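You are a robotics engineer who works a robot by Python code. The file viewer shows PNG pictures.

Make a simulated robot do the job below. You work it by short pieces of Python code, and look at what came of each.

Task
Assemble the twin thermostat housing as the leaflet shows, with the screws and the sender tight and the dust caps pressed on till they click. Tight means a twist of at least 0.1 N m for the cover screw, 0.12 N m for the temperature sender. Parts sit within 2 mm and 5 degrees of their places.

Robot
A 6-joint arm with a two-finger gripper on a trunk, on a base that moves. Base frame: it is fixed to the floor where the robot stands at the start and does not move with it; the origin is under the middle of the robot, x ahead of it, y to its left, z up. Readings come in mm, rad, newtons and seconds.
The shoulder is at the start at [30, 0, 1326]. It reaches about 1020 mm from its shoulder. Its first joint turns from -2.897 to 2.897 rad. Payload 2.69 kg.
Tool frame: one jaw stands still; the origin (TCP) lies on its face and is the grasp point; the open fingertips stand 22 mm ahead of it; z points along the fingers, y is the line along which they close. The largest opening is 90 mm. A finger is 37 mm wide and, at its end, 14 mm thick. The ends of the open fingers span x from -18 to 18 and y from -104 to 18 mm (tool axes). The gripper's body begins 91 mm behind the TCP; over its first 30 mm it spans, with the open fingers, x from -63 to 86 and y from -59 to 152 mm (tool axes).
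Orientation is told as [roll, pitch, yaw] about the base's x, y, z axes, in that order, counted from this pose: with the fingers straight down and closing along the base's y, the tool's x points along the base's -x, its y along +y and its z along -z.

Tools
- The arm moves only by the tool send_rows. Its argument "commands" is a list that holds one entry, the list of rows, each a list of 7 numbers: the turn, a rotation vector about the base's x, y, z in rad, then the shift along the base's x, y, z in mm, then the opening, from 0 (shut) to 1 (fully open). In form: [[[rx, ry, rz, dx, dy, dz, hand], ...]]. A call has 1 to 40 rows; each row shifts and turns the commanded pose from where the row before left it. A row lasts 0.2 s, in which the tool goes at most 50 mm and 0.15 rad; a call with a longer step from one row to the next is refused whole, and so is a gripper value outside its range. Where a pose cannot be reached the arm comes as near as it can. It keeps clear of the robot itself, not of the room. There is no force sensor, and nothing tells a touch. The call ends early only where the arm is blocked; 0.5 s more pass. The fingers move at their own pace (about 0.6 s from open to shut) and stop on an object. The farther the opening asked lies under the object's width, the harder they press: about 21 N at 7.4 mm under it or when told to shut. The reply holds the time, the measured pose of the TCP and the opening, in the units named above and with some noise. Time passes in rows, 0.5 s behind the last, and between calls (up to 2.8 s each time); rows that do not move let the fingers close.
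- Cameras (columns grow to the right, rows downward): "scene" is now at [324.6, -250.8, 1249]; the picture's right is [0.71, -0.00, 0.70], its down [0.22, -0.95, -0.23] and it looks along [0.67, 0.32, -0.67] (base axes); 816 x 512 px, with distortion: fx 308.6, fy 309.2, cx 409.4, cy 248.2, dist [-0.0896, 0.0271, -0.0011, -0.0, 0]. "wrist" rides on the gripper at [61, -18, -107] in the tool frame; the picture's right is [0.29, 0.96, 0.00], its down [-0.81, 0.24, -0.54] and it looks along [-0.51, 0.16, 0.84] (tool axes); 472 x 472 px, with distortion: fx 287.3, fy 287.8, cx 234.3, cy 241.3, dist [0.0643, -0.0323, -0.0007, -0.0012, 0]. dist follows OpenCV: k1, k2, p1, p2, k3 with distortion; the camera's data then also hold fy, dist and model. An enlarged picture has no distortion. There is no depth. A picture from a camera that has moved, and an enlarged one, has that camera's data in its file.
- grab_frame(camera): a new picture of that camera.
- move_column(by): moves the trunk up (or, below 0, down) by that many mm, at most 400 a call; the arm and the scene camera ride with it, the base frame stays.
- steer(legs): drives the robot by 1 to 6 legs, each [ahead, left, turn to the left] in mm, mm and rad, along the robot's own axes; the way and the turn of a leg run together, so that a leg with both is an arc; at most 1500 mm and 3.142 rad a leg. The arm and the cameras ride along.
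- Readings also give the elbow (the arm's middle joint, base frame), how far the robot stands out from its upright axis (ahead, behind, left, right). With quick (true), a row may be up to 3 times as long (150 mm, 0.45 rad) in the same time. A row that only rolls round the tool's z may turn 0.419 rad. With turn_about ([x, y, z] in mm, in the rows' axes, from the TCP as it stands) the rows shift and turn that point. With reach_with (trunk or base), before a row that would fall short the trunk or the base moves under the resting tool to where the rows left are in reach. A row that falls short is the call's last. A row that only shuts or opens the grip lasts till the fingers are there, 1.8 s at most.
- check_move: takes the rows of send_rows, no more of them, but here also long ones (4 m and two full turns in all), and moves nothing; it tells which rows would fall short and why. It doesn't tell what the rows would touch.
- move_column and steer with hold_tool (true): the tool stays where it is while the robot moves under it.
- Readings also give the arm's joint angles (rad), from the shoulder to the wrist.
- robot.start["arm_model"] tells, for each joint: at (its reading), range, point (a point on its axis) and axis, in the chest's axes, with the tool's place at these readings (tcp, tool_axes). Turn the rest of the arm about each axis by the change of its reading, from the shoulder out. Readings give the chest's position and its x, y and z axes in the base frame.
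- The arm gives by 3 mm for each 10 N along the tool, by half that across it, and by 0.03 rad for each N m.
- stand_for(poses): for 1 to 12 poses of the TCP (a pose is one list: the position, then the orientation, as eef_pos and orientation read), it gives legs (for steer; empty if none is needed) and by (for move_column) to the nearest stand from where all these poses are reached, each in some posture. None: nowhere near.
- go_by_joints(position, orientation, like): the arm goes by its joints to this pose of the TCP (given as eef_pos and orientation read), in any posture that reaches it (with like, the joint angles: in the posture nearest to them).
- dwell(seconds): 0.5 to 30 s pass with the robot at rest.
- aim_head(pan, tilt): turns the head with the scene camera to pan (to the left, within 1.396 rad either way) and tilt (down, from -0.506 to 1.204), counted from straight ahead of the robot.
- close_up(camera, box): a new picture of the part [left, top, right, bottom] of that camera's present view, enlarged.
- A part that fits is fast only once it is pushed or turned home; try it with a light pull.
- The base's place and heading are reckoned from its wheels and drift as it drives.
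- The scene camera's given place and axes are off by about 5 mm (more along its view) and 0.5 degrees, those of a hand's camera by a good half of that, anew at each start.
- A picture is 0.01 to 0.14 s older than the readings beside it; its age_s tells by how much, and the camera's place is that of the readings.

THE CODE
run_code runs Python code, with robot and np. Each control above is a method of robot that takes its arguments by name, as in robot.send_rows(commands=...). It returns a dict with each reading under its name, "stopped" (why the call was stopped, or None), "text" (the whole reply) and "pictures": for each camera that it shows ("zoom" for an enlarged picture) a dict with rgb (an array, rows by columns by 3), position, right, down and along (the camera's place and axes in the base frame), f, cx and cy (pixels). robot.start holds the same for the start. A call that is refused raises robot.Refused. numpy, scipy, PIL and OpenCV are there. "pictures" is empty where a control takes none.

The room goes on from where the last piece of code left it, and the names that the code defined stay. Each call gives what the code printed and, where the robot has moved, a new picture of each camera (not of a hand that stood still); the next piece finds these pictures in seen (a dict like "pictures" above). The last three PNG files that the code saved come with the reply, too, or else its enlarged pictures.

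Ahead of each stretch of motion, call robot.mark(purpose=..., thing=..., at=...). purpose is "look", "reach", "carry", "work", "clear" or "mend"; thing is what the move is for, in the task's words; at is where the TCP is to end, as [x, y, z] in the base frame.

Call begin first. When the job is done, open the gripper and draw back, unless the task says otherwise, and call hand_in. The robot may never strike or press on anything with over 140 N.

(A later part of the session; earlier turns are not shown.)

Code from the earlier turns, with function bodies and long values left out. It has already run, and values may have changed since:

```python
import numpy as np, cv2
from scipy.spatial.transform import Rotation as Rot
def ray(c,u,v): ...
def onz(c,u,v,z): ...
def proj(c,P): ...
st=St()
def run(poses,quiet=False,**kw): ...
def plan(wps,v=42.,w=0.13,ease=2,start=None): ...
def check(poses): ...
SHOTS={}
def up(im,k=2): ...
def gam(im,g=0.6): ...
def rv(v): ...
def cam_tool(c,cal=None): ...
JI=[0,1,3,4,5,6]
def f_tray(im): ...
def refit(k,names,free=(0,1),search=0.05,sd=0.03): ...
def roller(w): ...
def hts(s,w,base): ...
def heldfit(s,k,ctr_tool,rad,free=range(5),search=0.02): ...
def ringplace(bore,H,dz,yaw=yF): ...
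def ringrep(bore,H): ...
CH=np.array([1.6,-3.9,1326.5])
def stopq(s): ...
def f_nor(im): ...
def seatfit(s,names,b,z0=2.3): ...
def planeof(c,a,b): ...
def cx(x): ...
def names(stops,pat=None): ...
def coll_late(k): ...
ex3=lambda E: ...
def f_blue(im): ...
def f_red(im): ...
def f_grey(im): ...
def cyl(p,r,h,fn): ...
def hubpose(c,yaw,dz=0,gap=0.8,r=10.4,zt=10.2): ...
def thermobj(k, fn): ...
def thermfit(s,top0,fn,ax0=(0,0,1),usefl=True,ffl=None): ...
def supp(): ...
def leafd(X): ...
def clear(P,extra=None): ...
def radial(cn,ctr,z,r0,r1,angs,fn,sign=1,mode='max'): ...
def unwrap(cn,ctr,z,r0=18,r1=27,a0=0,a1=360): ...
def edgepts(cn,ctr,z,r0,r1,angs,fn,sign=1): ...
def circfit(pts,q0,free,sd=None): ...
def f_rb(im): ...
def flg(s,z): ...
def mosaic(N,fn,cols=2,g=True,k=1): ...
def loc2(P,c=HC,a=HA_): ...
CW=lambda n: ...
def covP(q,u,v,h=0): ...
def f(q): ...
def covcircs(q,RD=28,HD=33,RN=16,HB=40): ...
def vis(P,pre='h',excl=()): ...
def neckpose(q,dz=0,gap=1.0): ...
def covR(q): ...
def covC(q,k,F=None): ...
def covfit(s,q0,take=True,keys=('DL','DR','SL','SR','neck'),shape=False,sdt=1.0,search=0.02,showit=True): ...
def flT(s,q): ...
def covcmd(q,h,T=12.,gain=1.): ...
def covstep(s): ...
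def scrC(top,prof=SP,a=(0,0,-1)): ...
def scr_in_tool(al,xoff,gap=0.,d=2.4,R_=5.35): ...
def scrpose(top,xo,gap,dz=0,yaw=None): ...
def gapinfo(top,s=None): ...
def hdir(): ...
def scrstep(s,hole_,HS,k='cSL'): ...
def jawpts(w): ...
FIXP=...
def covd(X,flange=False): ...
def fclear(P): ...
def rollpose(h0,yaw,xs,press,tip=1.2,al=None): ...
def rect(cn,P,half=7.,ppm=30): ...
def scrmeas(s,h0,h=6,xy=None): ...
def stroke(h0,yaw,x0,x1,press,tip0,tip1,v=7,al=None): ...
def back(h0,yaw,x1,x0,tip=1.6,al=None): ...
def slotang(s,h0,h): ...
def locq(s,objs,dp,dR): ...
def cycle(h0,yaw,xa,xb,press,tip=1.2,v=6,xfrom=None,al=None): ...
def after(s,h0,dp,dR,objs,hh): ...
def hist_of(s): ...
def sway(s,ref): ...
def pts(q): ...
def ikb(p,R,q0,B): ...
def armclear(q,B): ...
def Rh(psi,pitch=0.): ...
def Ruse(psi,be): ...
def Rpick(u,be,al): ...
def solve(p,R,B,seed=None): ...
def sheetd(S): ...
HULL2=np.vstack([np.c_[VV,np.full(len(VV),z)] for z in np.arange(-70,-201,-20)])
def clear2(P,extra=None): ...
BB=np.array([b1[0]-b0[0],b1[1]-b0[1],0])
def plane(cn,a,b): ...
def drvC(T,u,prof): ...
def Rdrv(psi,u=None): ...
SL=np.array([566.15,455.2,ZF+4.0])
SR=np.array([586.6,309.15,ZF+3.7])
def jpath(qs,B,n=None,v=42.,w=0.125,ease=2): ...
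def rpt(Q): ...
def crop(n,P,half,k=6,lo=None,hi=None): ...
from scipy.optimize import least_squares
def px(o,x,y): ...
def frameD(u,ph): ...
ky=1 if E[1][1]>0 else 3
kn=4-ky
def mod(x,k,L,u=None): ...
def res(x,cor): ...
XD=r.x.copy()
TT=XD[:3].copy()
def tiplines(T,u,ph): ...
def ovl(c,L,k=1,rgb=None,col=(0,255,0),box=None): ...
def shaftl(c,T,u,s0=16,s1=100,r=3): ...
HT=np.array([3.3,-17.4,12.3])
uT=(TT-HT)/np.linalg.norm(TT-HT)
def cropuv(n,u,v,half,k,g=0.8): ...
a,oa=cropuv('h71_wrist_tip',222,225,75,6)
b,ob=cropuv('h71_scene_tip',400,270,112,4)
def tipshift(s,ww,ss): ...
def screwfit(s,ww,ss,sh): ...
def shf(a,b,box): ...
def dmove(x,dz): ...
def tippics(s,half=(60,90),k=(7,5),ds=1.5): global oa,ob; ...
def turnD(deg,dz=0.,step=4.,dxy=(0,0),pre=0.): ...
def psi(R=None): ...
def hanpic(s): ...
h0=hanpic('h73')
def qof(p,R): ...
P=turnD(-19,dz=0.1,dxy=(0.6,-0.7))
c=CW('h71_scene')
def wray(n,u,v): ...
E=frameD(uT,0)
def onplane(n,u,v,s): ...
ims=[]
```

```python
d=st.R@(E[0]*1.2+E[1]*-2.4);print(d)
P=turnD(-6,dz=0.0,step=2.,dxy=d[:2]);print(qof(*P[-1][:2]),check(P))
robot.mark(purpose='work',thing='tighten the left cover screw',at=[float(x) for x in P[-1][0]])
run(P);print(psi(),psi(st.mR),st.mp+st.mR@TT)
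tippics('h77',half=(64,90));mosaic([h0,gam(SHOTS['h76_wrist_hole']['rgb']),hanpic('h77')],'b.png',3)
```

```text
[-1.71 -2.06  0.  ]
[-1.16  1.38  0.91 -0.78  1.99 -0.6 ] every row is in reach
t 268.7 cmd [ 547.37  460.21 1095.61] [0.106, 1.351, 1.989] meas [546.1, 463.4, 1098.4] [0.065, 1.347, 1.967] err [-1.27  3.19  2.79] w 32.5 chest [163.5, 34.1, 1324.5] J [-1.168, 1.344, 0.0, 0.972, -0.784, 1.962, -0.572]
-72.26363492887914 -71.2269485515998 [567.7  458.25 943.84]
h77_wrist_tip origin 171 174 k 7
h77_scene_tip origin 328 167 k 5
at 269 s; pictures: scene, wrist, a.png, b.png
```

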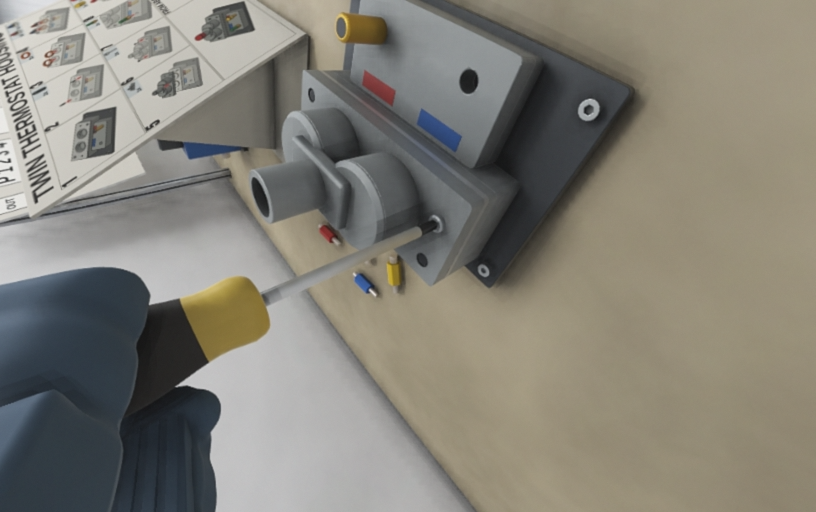

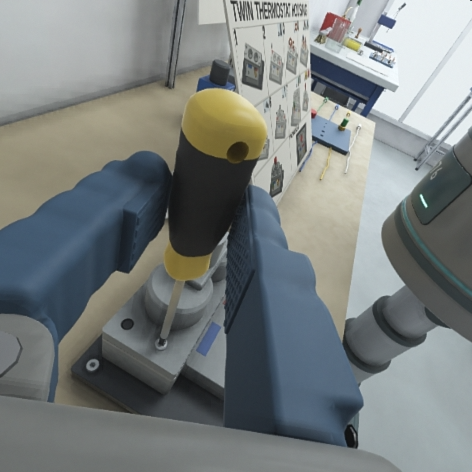

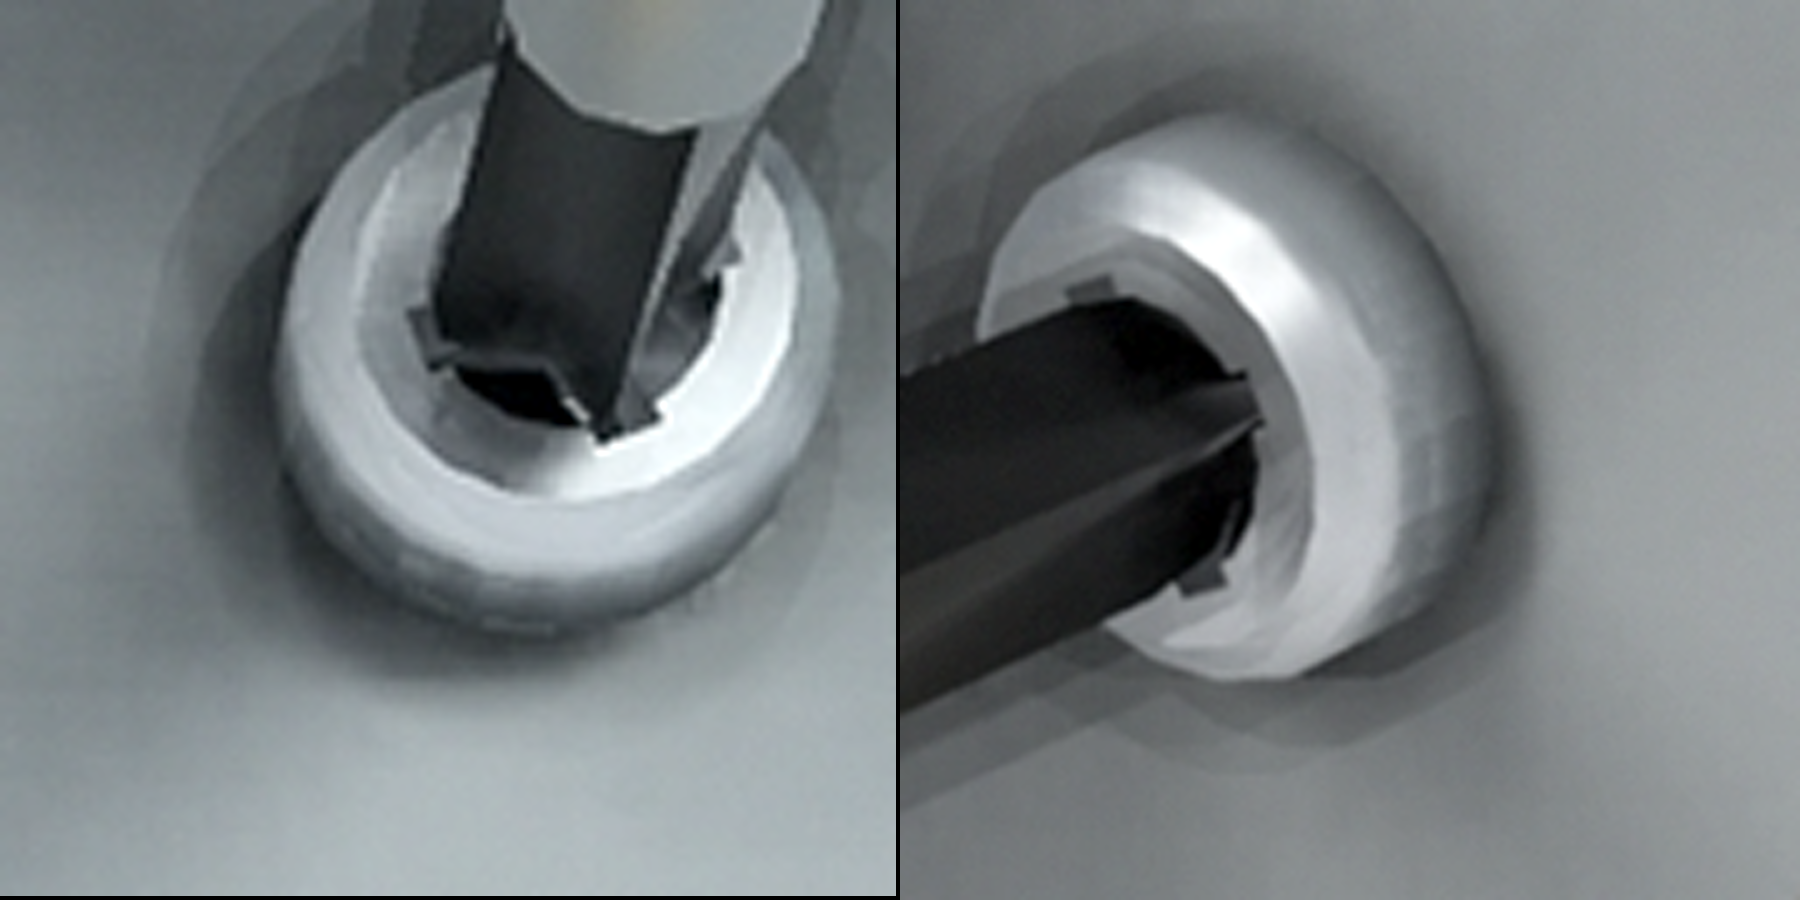

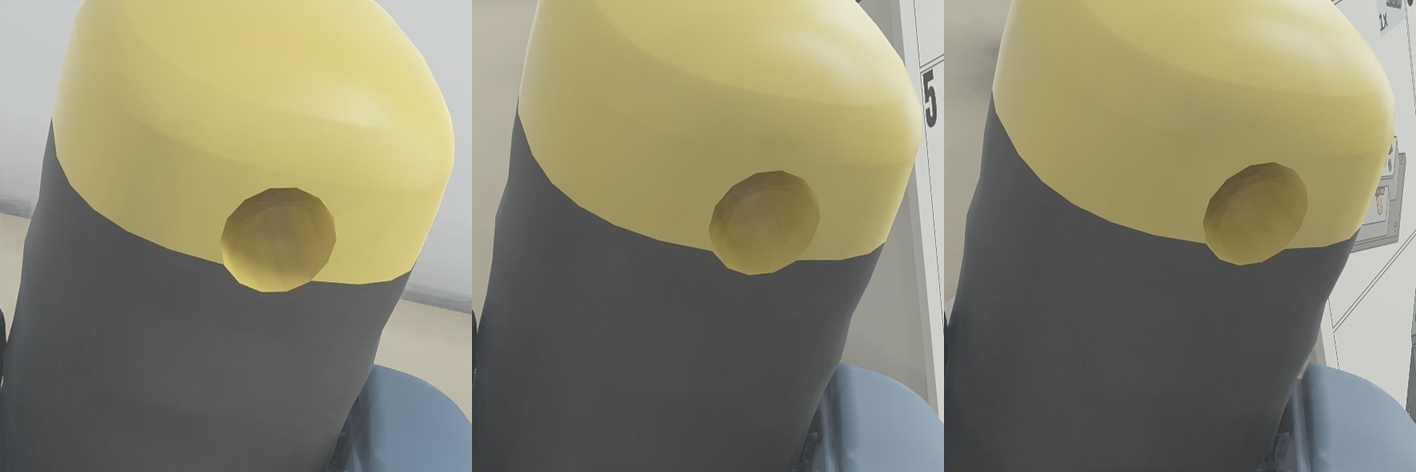

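```python
print(onplane('h77_wrist_tip',*px((171,174,7),578,292),2.3))
TT0=TT.copy();uT0=uT.copy();HT0=HT.copy()
back=turnD(3,step=3)[-1]
TT=TT0+E[0]*2.2+E[1]*-1.7-uT*0.8;HT=HT0+E[0]*1.2-uT*0.8;uT=(TT-HT)/np.linalg.norm(TT-HT);PH=28.
c0=back[0]+back[1]@TT
OFFT=np.array([568.97,456.27,942.66+0.5+2.3])-SL;print('cmd tip - true',OFFT)
Ru=Rdrv(np.radians(6-PH));cR=SR+OFFT+[0,0,18]
def Rmix(Ra,Rb,t): return rv(Rot.from_matrix(Rb@Ra.T).as_rotvec()*t)@Ra
tp=lambda c,R:(np.array(c,float)-R@TT,R,0.)
P1=[back,tp(c0+[0,0,4],back[1]),tp(c0+[0,0,12],back[1])]
P2=plan([tp(c0+[-6,0,42],Rmix(back[1],Ru,.12)),tp([538,385,1002],Rmix(back[1],Ru,.55)),tp(cR+[-14,2,30],Rmix(back[1],Ru,.95)),tp(cR,Ru)],v=30,w=0.12,start=P1[-1],ease=2)
P=P1+P2
for p,R,g in P:
    T_=p+R@TT;H=p+np.vstack([HULL2,FIXP,jawpts(33)])@R.T
    print(T_.round(0),round(psi(R)),'neck',int(np.hypot(*(T_[:2]-[576,382])))-19,'domes',[int(np.hypot(*(T_[:2]-c_)))-31 for c_ in ([577.2,418],[575.5,346.5])],'sheet',int(sheetd(H).min()),'zmin',int(H[:,2].min()),qof(p,R).round(2))
print(check(P))
```

```text
[ 2.04 -1.52]
cmd tip - true [2.82 1.07 0.11]
[567. 451. 942.] -69 neck 50 domes [3, 73] sheet 248 zmin 1027 [-1.17  1.35  0.97 -0.8   1.94 -0.59]
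[567. 451. 946.] -69 neck 50 domes [3, 73] sheet 249 zmin 1031 [-1.17  1.34  0.98 -0.81  1.95 -0.59]
[567. 451. 954.] -69 neck 50 domes [3, 73] sheet 250 zmin 1039 [-1.17  1.33  0.99 -0.81  1.95 -0.6 ]
[566. 451. 961.] -68 neck 50 domes [3, 74] sheet 252 zmin 1046 [-1.18  1.3   1.03 -0.81  1.94 -0.6 ]
[562. 451. 981.] -65 neck 51 domes [5, 74] sheet 255 zmin 1066 [-1.2   1.23  1.13 -0.84  1.89 -0.59]
[554. 442. 992.] -58 neck 44 domes [2, 66] sheet 249 zmin 1077 [-1.23  1.14  1.32 -0.89  1.79 -0.56]
[545. 420. 998.] -52 neck 29 domes [1, 48] sheet 232 zmin 1084 [-1.26  1.04  1.53 -0.95  1.68 -0.49]
[ 539.  395. 1002.] -46 neck 20 domes [13, 30] sheet 213 zmin 1087 [-1.27  0.96  1.71 -1.02  1.58 -0.42]
[ 540.  371. 1002.] -40 neck 18 domes [28, 12] sheet 191 zmin 1087 [-1.28  0.91  1.88 -1.12  1.49 -0.34]
[ 549.  348. 1000.] -34 neck 24 domes [44, -5] sheet 165 zmin 1086 [-1.26  0.86  2.02 -1.24  1.42 -0.26]
[561. 325. 998.] -29 neck 39 domes [62, -6] sheet 138 zmin 1083 [-1.22  0.84  2.14 -1.38  1.37 -0.17]
[579. 311. 989.] -24 neck 51 domes [75, 4] sheet 111 zmin 1074 [-1.17  0.85  2.22 -1.54  1.35 -0.09]
[587. 310. 970.] -22 neck 53 domes [77, 7] sheet 99 zmin 1055 [-1.15  0.9   2.21 -1.59  1.34 -0.05]
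[589. 310. 963.] -22 neck 54 domes [77, 7] sheet 96 zmin 1048 [-1.15  0.91  2.2  -1.61  1.34 -0.04]
every row is in reach
at 269 s; pictures: scene, wrist
```

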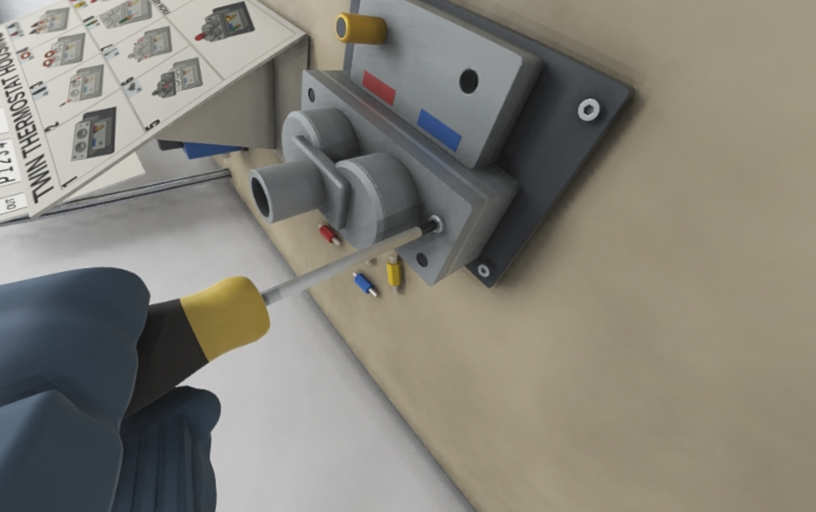

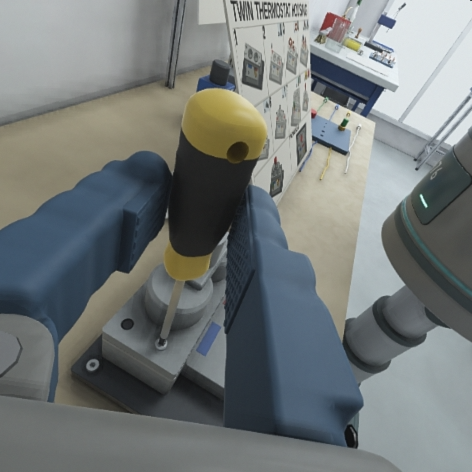

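```python
back=(back[0]+[0,1.0,0.7],back[1],0.)
P1=[back,tp(c0+[0,2,4.5],back[1]),tp(c0+[0,3,13],back[1])]
P2=plan([tp(c0+[-6,3,42],Rmix(back[1],Ru,.12)),tp([538,385,1002],Rmix(back[1],Ru,.55)),tp(cR+[-12,-2,30],Rmix(back[1],Ru,.95)),tp(cR,Ru)],v=30,w=0.12,start=P1[-1],ease=2)
robot.mark(purpose='carry',thing='screwdriver to the right cover screw',at=[float(x) for x in P2[-1][0]])
run(P1+P2)
tippics('h78',half=(75,112),k=(6,4),ds=7)
```

```text
t 271.9 cmd [ 570.02  299.26 1116.92] [0.054, 1.346, 2.813] meas [567.9, 299.7, 1118.7] [0.056, 1.34, 2.814] err [-2.12  0.44  1.78] w 32.3 chest [164.7, 31.8, 1325.8] J [-1.147, 0.895, 0.0, 2.222, -1.604, 1.339, -0.035]
h78_wrist_tip origin 154 179 k 6
h78_scene_tip origin 342 128 k 4
at 272 s; pictures: scene, wrist, a.png
```

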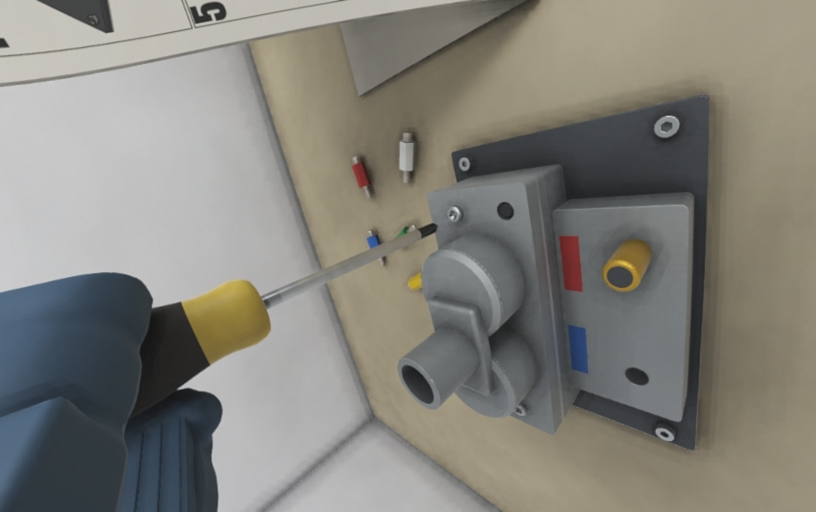

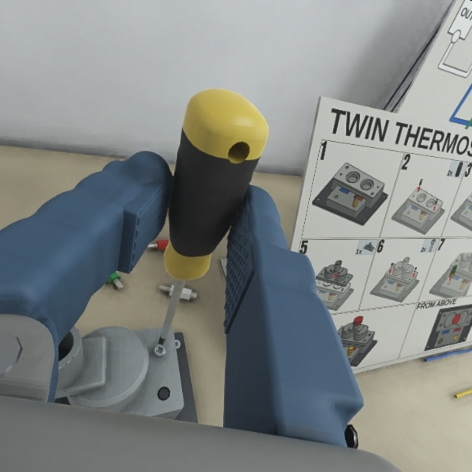

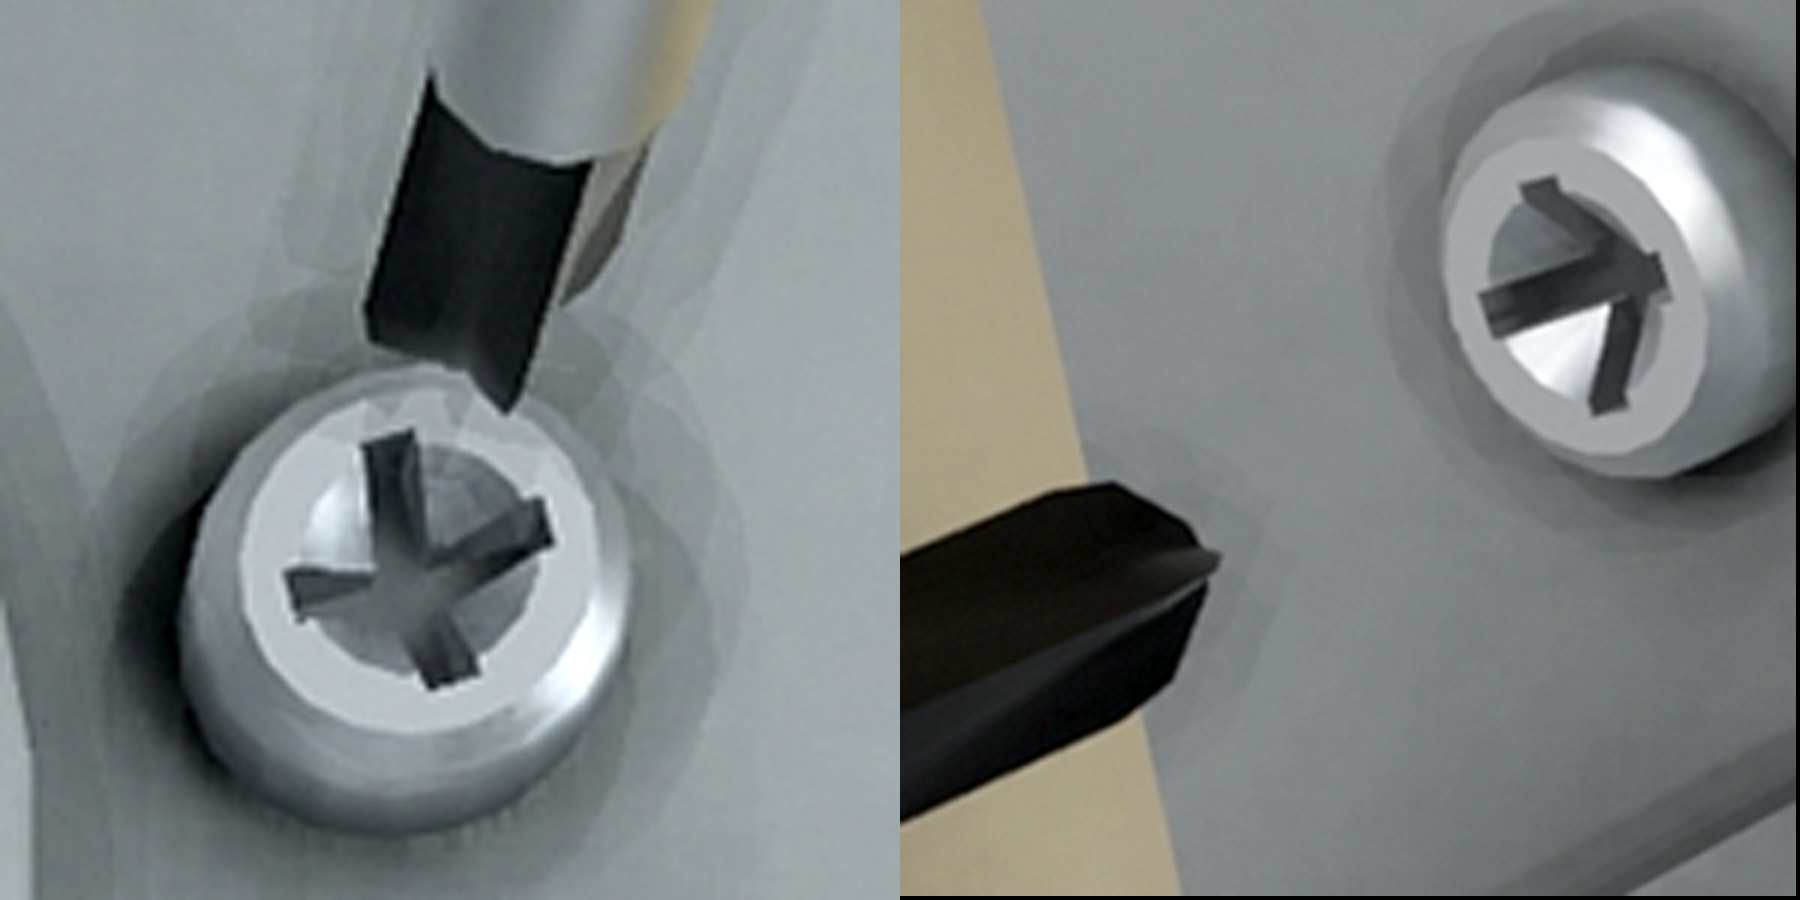

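```python
def refit_tip(s,ww,ss):
    global TT,uT,PH,XD,E
    cw=cam_tool(SHOTS[f'{s}_wrist_tip']);cs=cam_tool(SHOTS[f'{s}_scene_tip']);E=frameD(uT,0)
    def mk(y):
        x=XD.copy();x[:3]=TT+E[0]*y[0]+E[1]*y[1];x[3]=y[2];return x
    def rs(y):
        x=mk(y);return np.concatenate([proj(cw,mod(x,k,l))[0]-uv for uv,k,l in ww]+[proj(cs,mod(x,k,l))[0]+y[3:5]-uv for uv,k,l in ss])
    r=least_squares(rs,[0,0,np.radians(PH),10,3]);XD=mk(r.x);TT=XD[:3].copy();uT=(TT-HT)/np.linalg.norm(TT-HT);PH=np.degrees(XD[3]);E=frameD(uT,0)
    print('tip moved',r.x[:2],'TT',TT,'PH',PH,'scene shift',r.x[3:],'rms',np.sqrt(np.mean(r.fun**2)));return {'wrist':np.zeros(2),'scene':r.x[3:]}
sh=refit_tip('h78',[(px(oa,364,300),kn,'A'),(px(oa,370,340),kn,'B'),(px(oa,508,414),2,'B'),(px(oa,620,238),ky,'A'),(px(oa,595,282),ky,'B')],
 [(px(ob,152,491),ky,'A'),(px(ob,215,482),ky,'B'),(px(ob,293,527),ky,'C'),(px(ob,322,556),2,'C'),(px(ob,316,573),2,'B'),(px(ob,272,682),kn,'B'),(px(ob,222,720),kn,'A')])
xs=screwfit('h78',[px(oa,*p) for p in((387,433),(456,684),(291,597),(549,519))],[px(ob,*p) for p in((639,180),(712,413),(586,317),(765,277))],sh)
```

```text
tip moved [-0.34  0.45] TT [-146.65  -19.68   47.44] PH 26.18981143577823 scene shift [14.74  2.63] rms 0.5929365600085837
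screw top from tip: fwd 2.54 left -0.51 down 17.80 slot 28.8 (blade 26.2) r 3.24 rms 0.59
at 272 s; pictures: none, as the robot has not moved
```

```python
d=dmove(xs,xs[2]-2.5);c=st.p+st.R@TT;Rn=Rdrv(np.radians(psi()+2.4))
robot.mark(purpose='carry',thing='screwdriver to the right cover screw',at=[float(x) for x in st.p+d])
run(plan([tp(c+d*[1,1,.6],Rn),tp(c+d,Rn)],v=8))
tippics('h79')
```

```text
t 272.9 cmd [ 572.49  297.63 1101.64] [0.067, 1.348, 2.868] meas [571.0, 298.9, 1102.6] [0.078, 1.342, 2.882] err [-1.49  1.27  0.96] w 32.3 chest [164.7, 31.9, 1325.7] J [-1.136, 0.937, 0.0, 2.232, -1.67, 1.346, 0.012]
h79_wrist_tip origin 175 178 k 7
h79_scene_tip origin 328 167 k 5
at 273 s; pictures: scene, wrist, a.png
```

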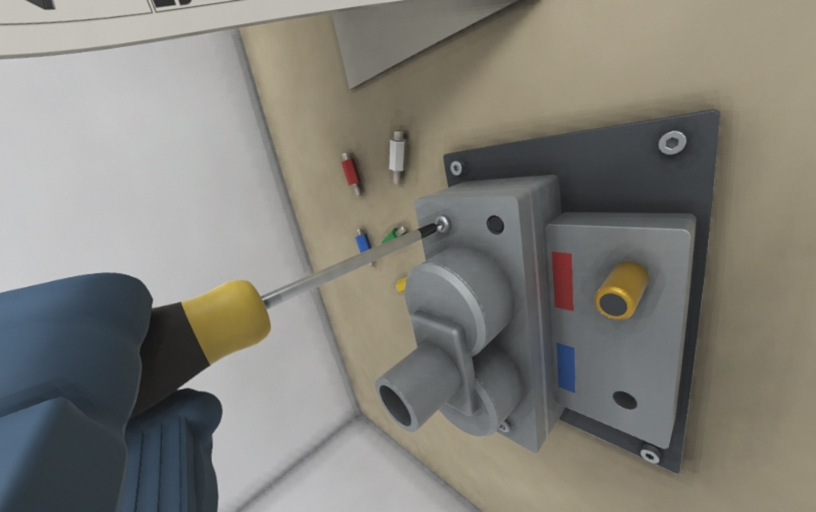

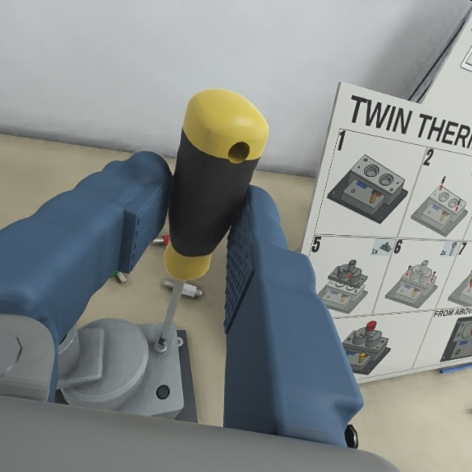

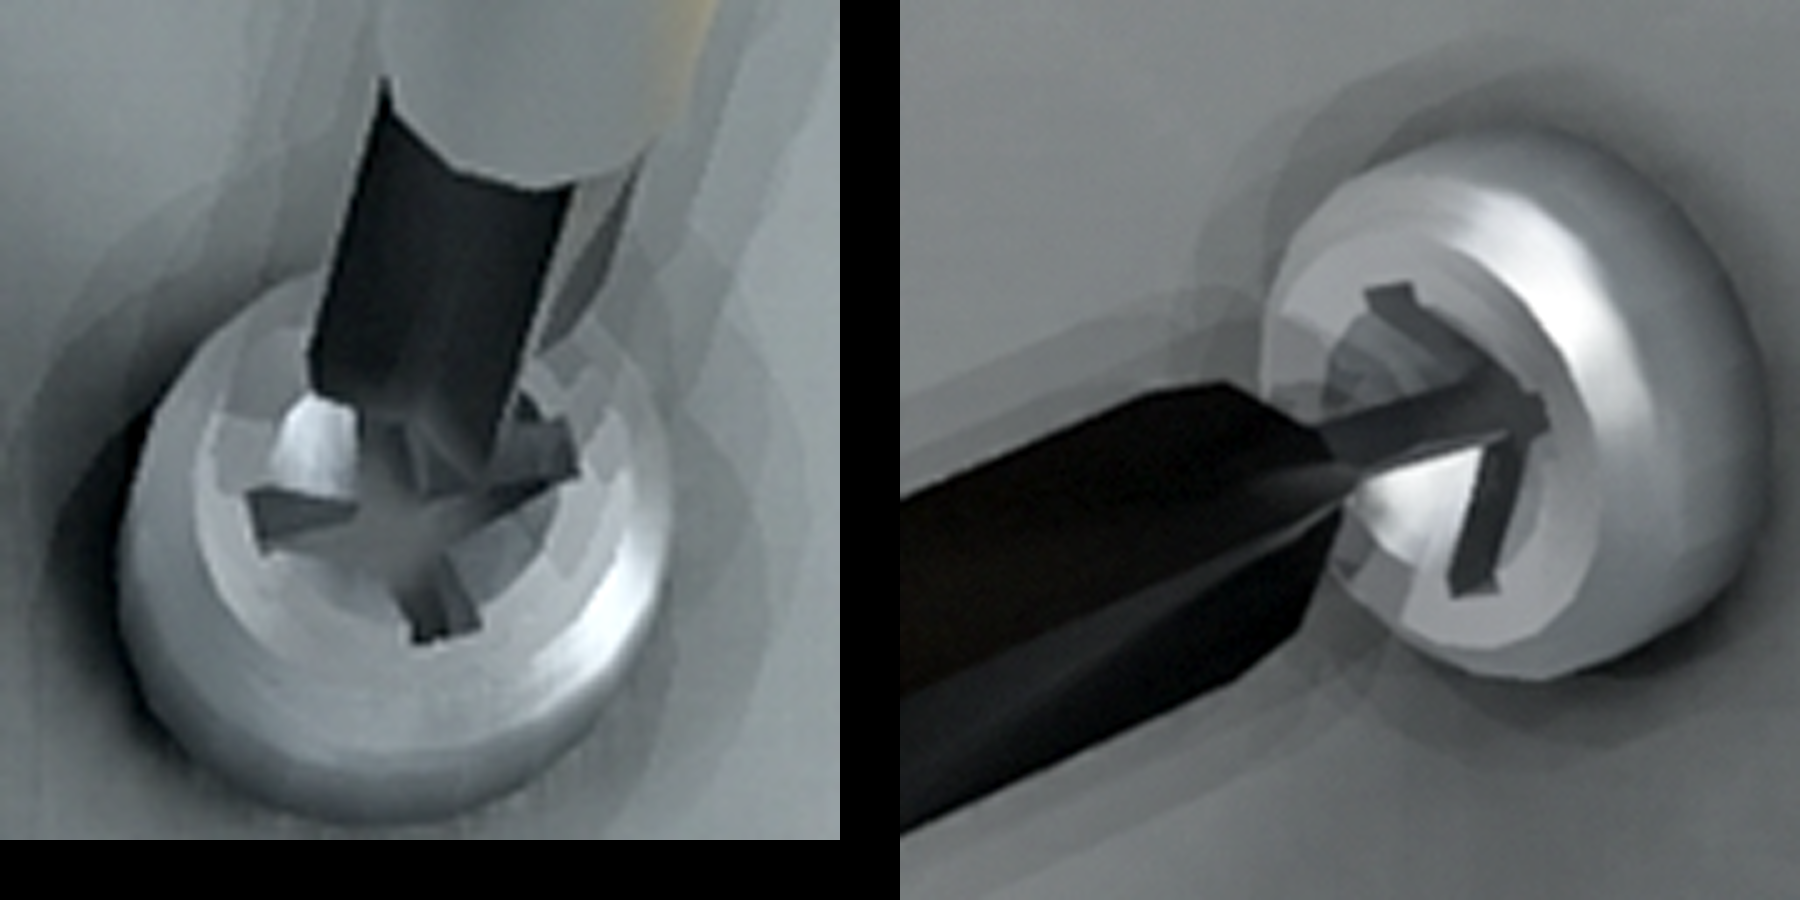

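```python
sh=tipshift('h79',[(px(oa,307,350),kn,'A'),(px(oa,313,393),kn,'B'),(px(oa,484,480),2,'B')],
 [(px(ob,325,381),ky,'B'),(px(ob,250,393),ky,'A'),(px(ob,398,632),kn,'B'),(px(ob,335,680),kn,'A')])
W_=[px(oa,*p) for p in((448,638),(254,523),(573,448))];W_.append(W_[1]+W_[2]-W_[0])
S_=[px(ob,*p) for p in((488,286),(576,597),(646,410))];S_.append(S_[0]+S_[1]-S_[2])
xs=screwfit('h79',W_,S_,sh)
if np.hypot(xs[0],xs[1])<1.5:
    d=dmove(xs,xs[2]+2.8);print(d)
    robot.mark(purpose='work',thing='screwdriver in the right cover screw',at=[float(x) for x in st.p+d])
    p0=st.p.copy()
    run([(p0+d*[.8,.8,.25],st.R,0.),(p0+d*[1,1,.65],st.R,0.),(p0+d,st.R,0.)])
    tippics('h80');h0=hanpic('h80')
```

```text
wrist tip shift [0.1 0.3] sd [0.8 0.4]
scene tip shift [14.3  2.5] sd [0.3 0.1]
screw top from tip: fwd -0.62 left -0.11 down 2.46 slot 28.2 (blade 26.2) r 3.24 rms 1.02
[-0.62  0.11 -5.26]
t 273.9 cmd [ 571.87  297.74 1096.38] [0.067, 1.348, 2.868] meas [569.0, 299.3, 1097.7] [0.067, 1.344, 2.869] err [-2.87  1.56  1.32] w 32.3 chest [164.8, 31.9, 1325.8] J [-1.141, 0.953, 0.0, 2.227, -1.669, 1.349, 0.028]
h80_wrist_tip origin 175 178 k 7
h80_scene_tip origin 328 167 k 5
at 274 s; pictures: scene, wrist, a.png
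```

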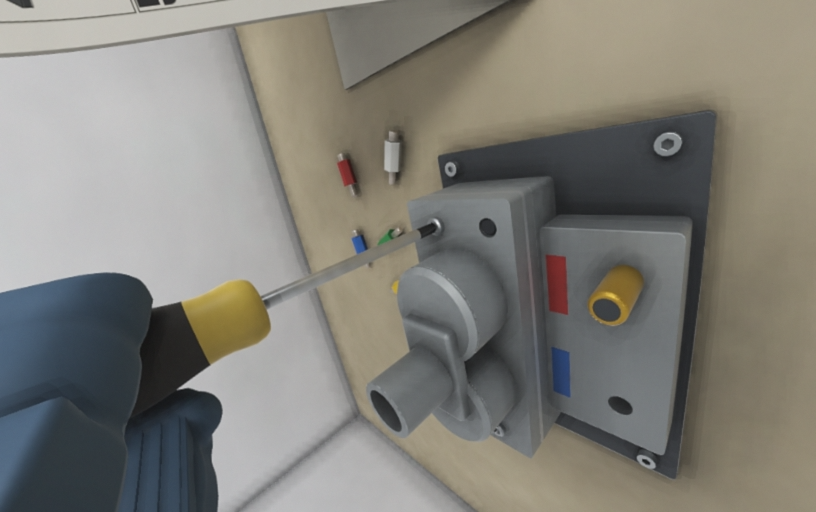

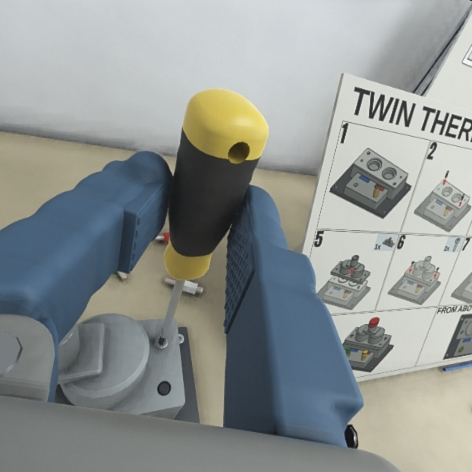

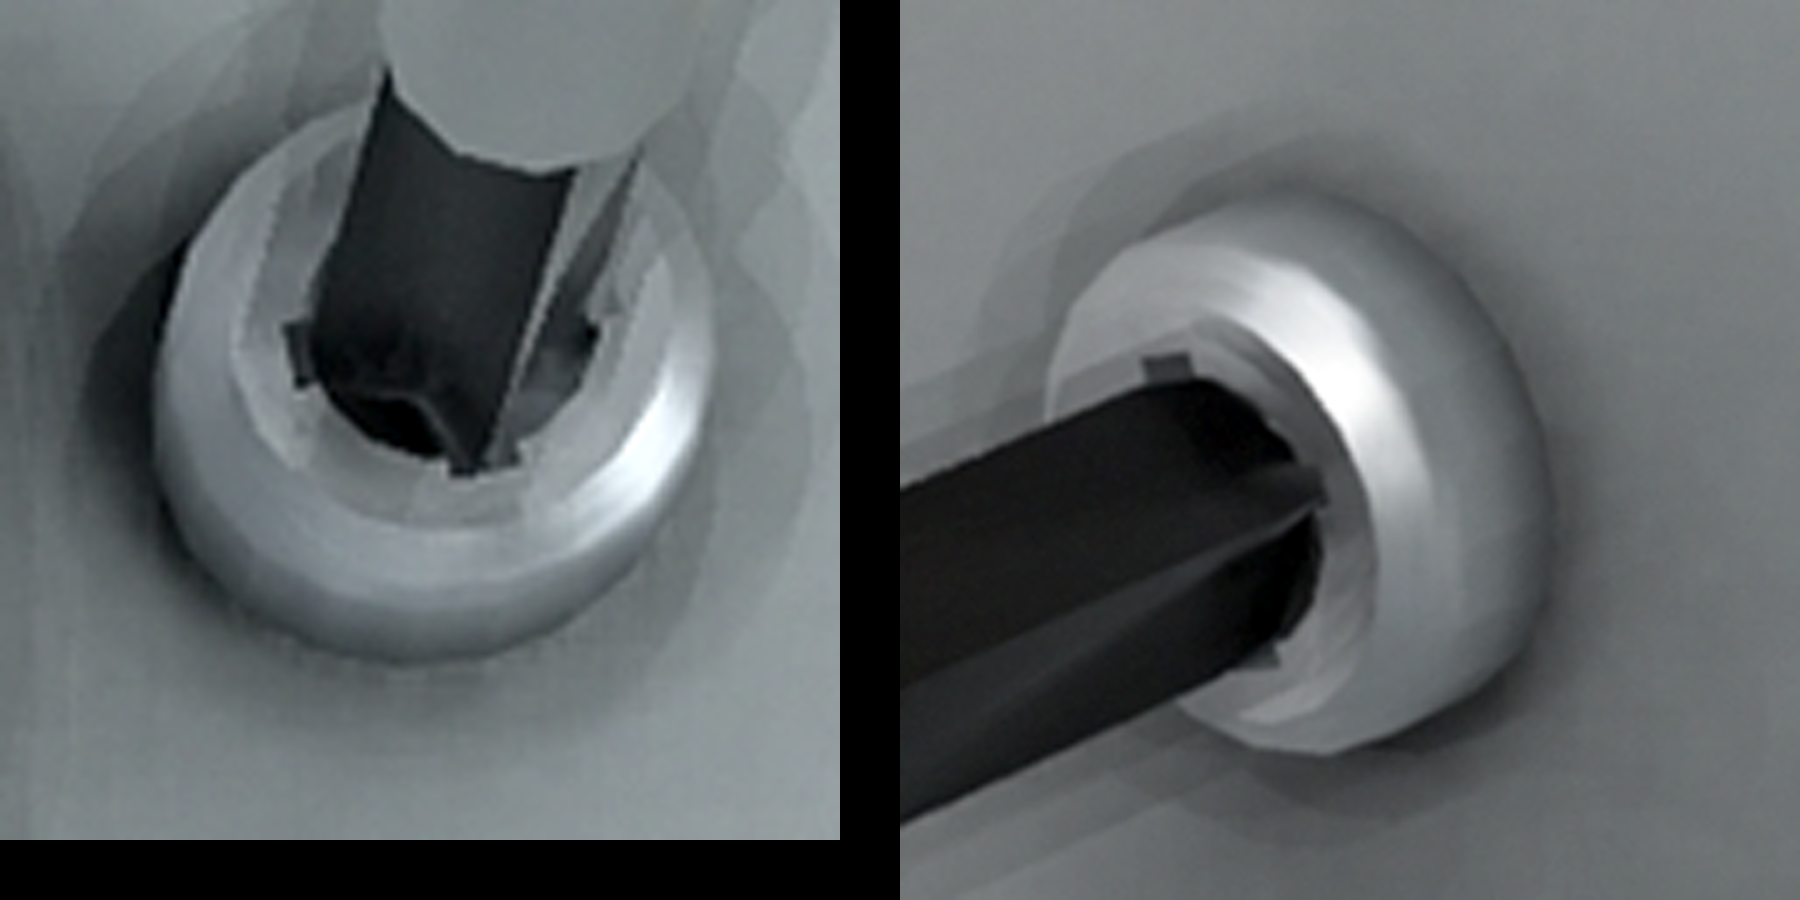

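```python
P=turnD(-30,pre=1.3,dxy=(0,-1.0));
print([int(sheetd(p+np.vstack([HULL2,FIXP])@R.T).min()) for p,R,g in P],qof(*P[-1][:2]))
robot.mark(purpose='work',thing='tighten the right cover screw',at=[float(x) for x in P[-1][0]])
run(P);print(psi(),psi(st.mR),st.mp+st.mR@TT)
tippics('h81',half=(64,90));mosaic([h0,hanpic('h81')],'b.png',2)
```

```text
[88, 90, 91, 92, 94, 95, 97, 99, 101] [-1.11  1.04  1.82 -1.12  1.46 -0.27]
t 276.1 cmd [ 568.52  307.77 1095.08] [0.067, 1.348, 2.344] meas [567.3, 309.8, 1098.1] [0.087, 1.343, 2.377] err [-1.22  2.03  3.02] w 32.3 chest [164.8, 32.0, 1325.7] J [-1.115, 1.019, 0.0, 1.855, -1.129, 1.45, -0.264]
-49.637611614320996 -48.862388284216784 [588.54 310.87 944.17]
h81_wrist_tip origin 171 174 k 7
h81_scene_tip origin 328 167 k 5
at 276 s; pictures: scene, wrist, a.png, b.png
```

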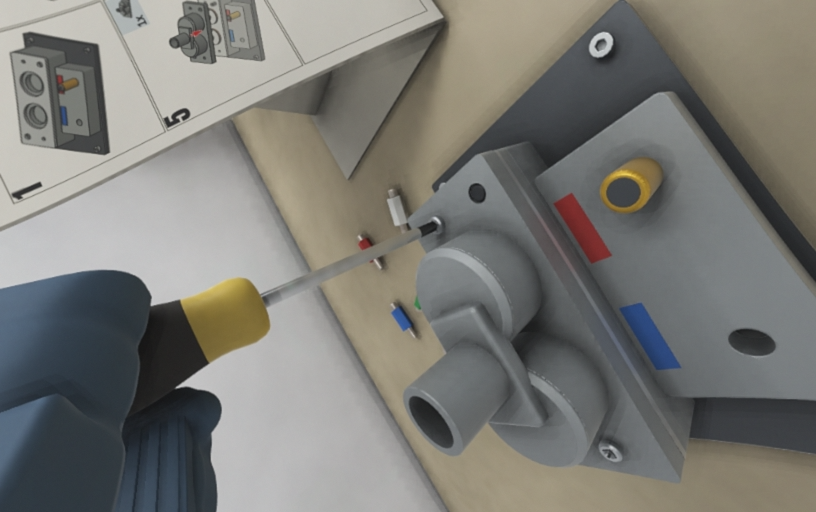

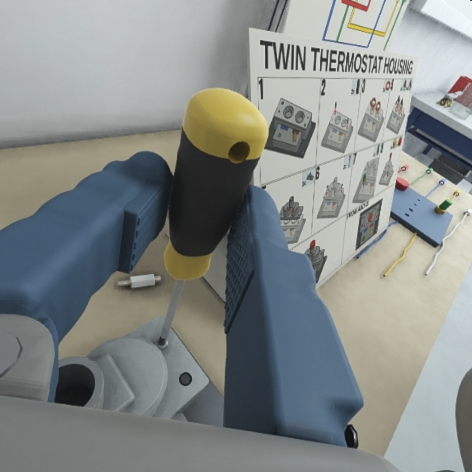

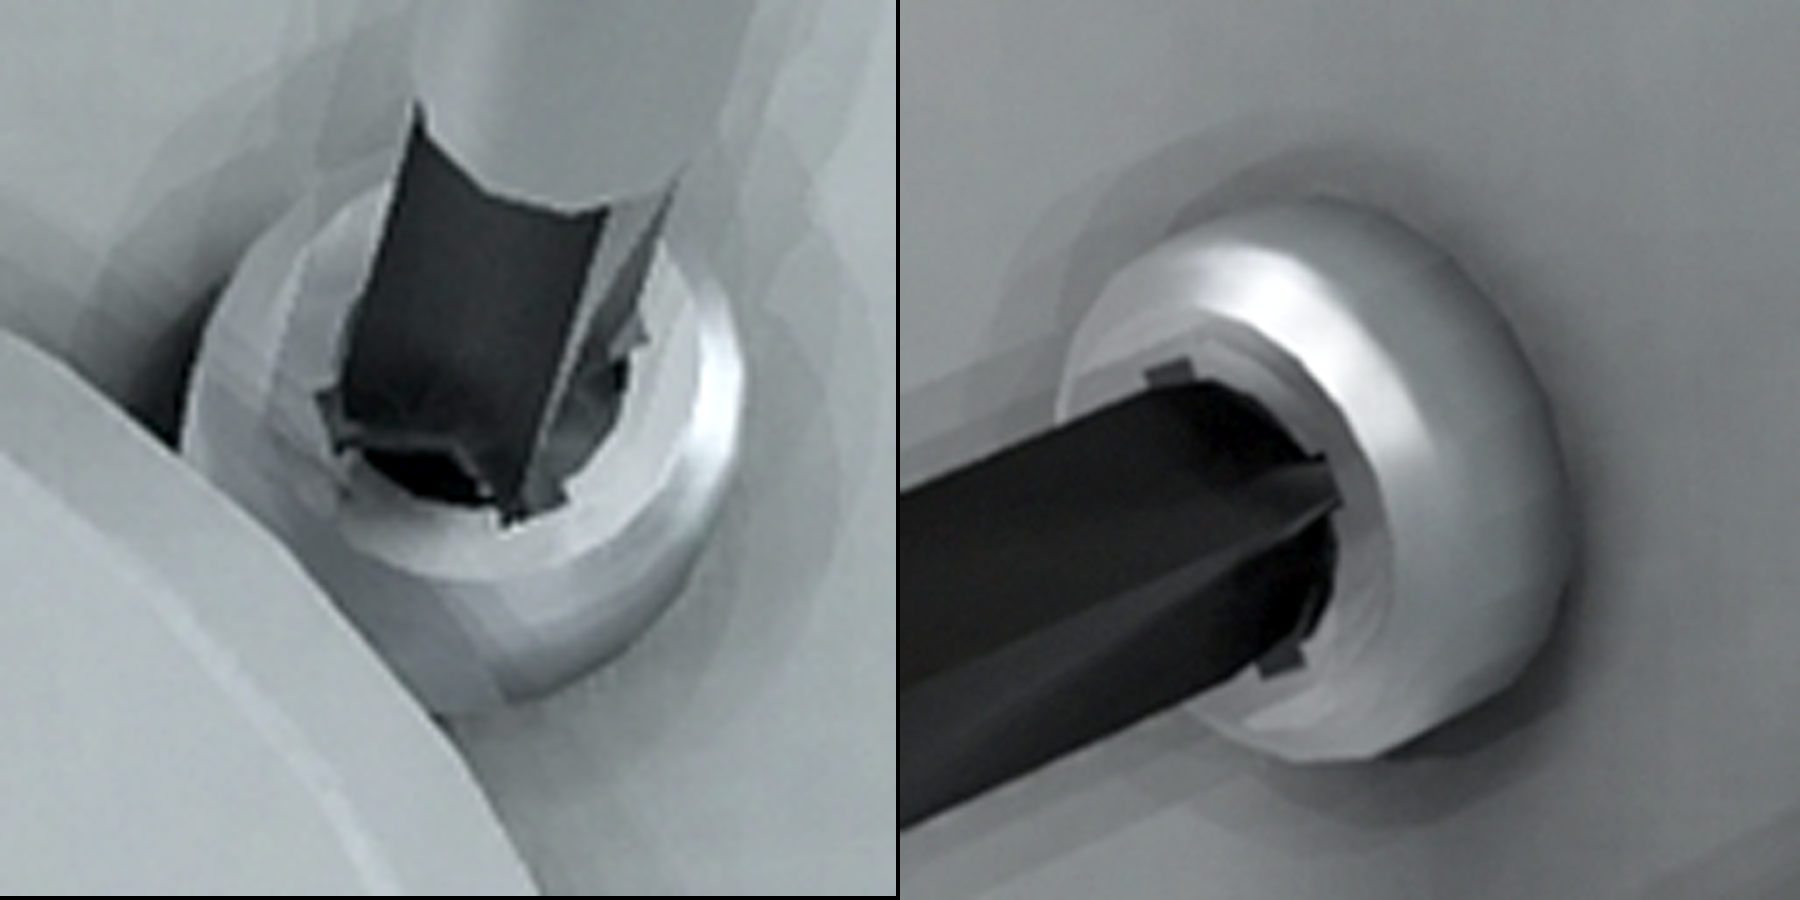

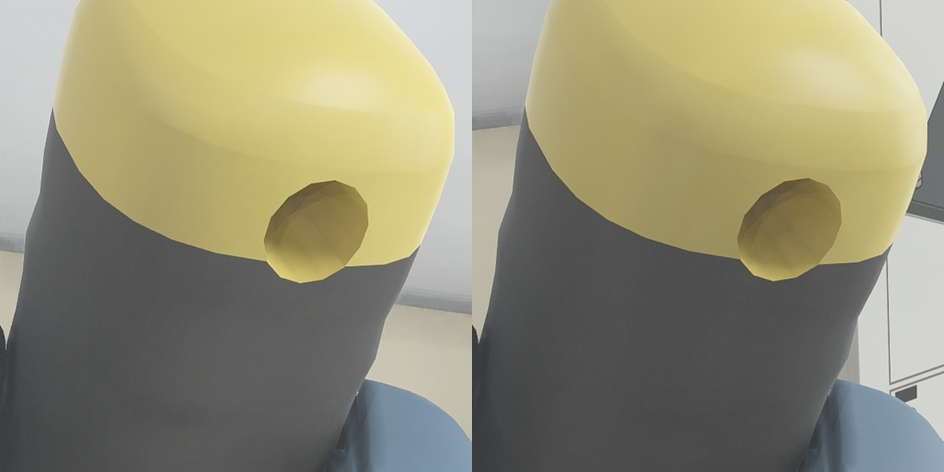

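```python
def neckd(p,R):
    H=p+np.vstack([HULL2,FIXP,jawpts(33)])@R.T;r=np.hypot(H[:,0]-576,H[:,1]-382.1)-16;h=H[:,2]-1014
    return int(np.min(np.hypot(np.maximum(r,0),np.maximum(h,0))))
print([neckd(p,R) for p,R,g in turnD(-48,step=8)])
P=turnD(-20,dz=0.05,dxy=(-0.6,-0.6))
robot.mark(purpose='work',thing='tighten the right cover screw',at=[float(x) for x in P[-1][0]])
run(P);print(psi(),psi(st.mR),st.mp+st.mR@TT)
tippics('h82',half=(64,90));mosaic([h0,hanpic('h82')],'b.png',2)
```

```text
[37, 31, 24, 19, 18, 20]
t 277.6 cmd [ 569.02  314.83 1095.03] [0.067, 1.348, 1.995] meas [567.3, 316.0, 1097.9] [0.051, 1.342, 1.99] err [-1.72  1.17  2.87] w 32.3 chest [165.0, 32.1, 1325.8] J [-1.045, 1.103, 0.0, 1.588, -0.864, 1.63, -0.356]
-69.63761161432099 -69.02424341423452 [588.68 310.36 944.09]
h82_wrist_tip origin 171 174 k 7
h82_scene_tip origin 328 168 k 5
at 278 s; pictures: scene, wrist, a.png, b.png
```

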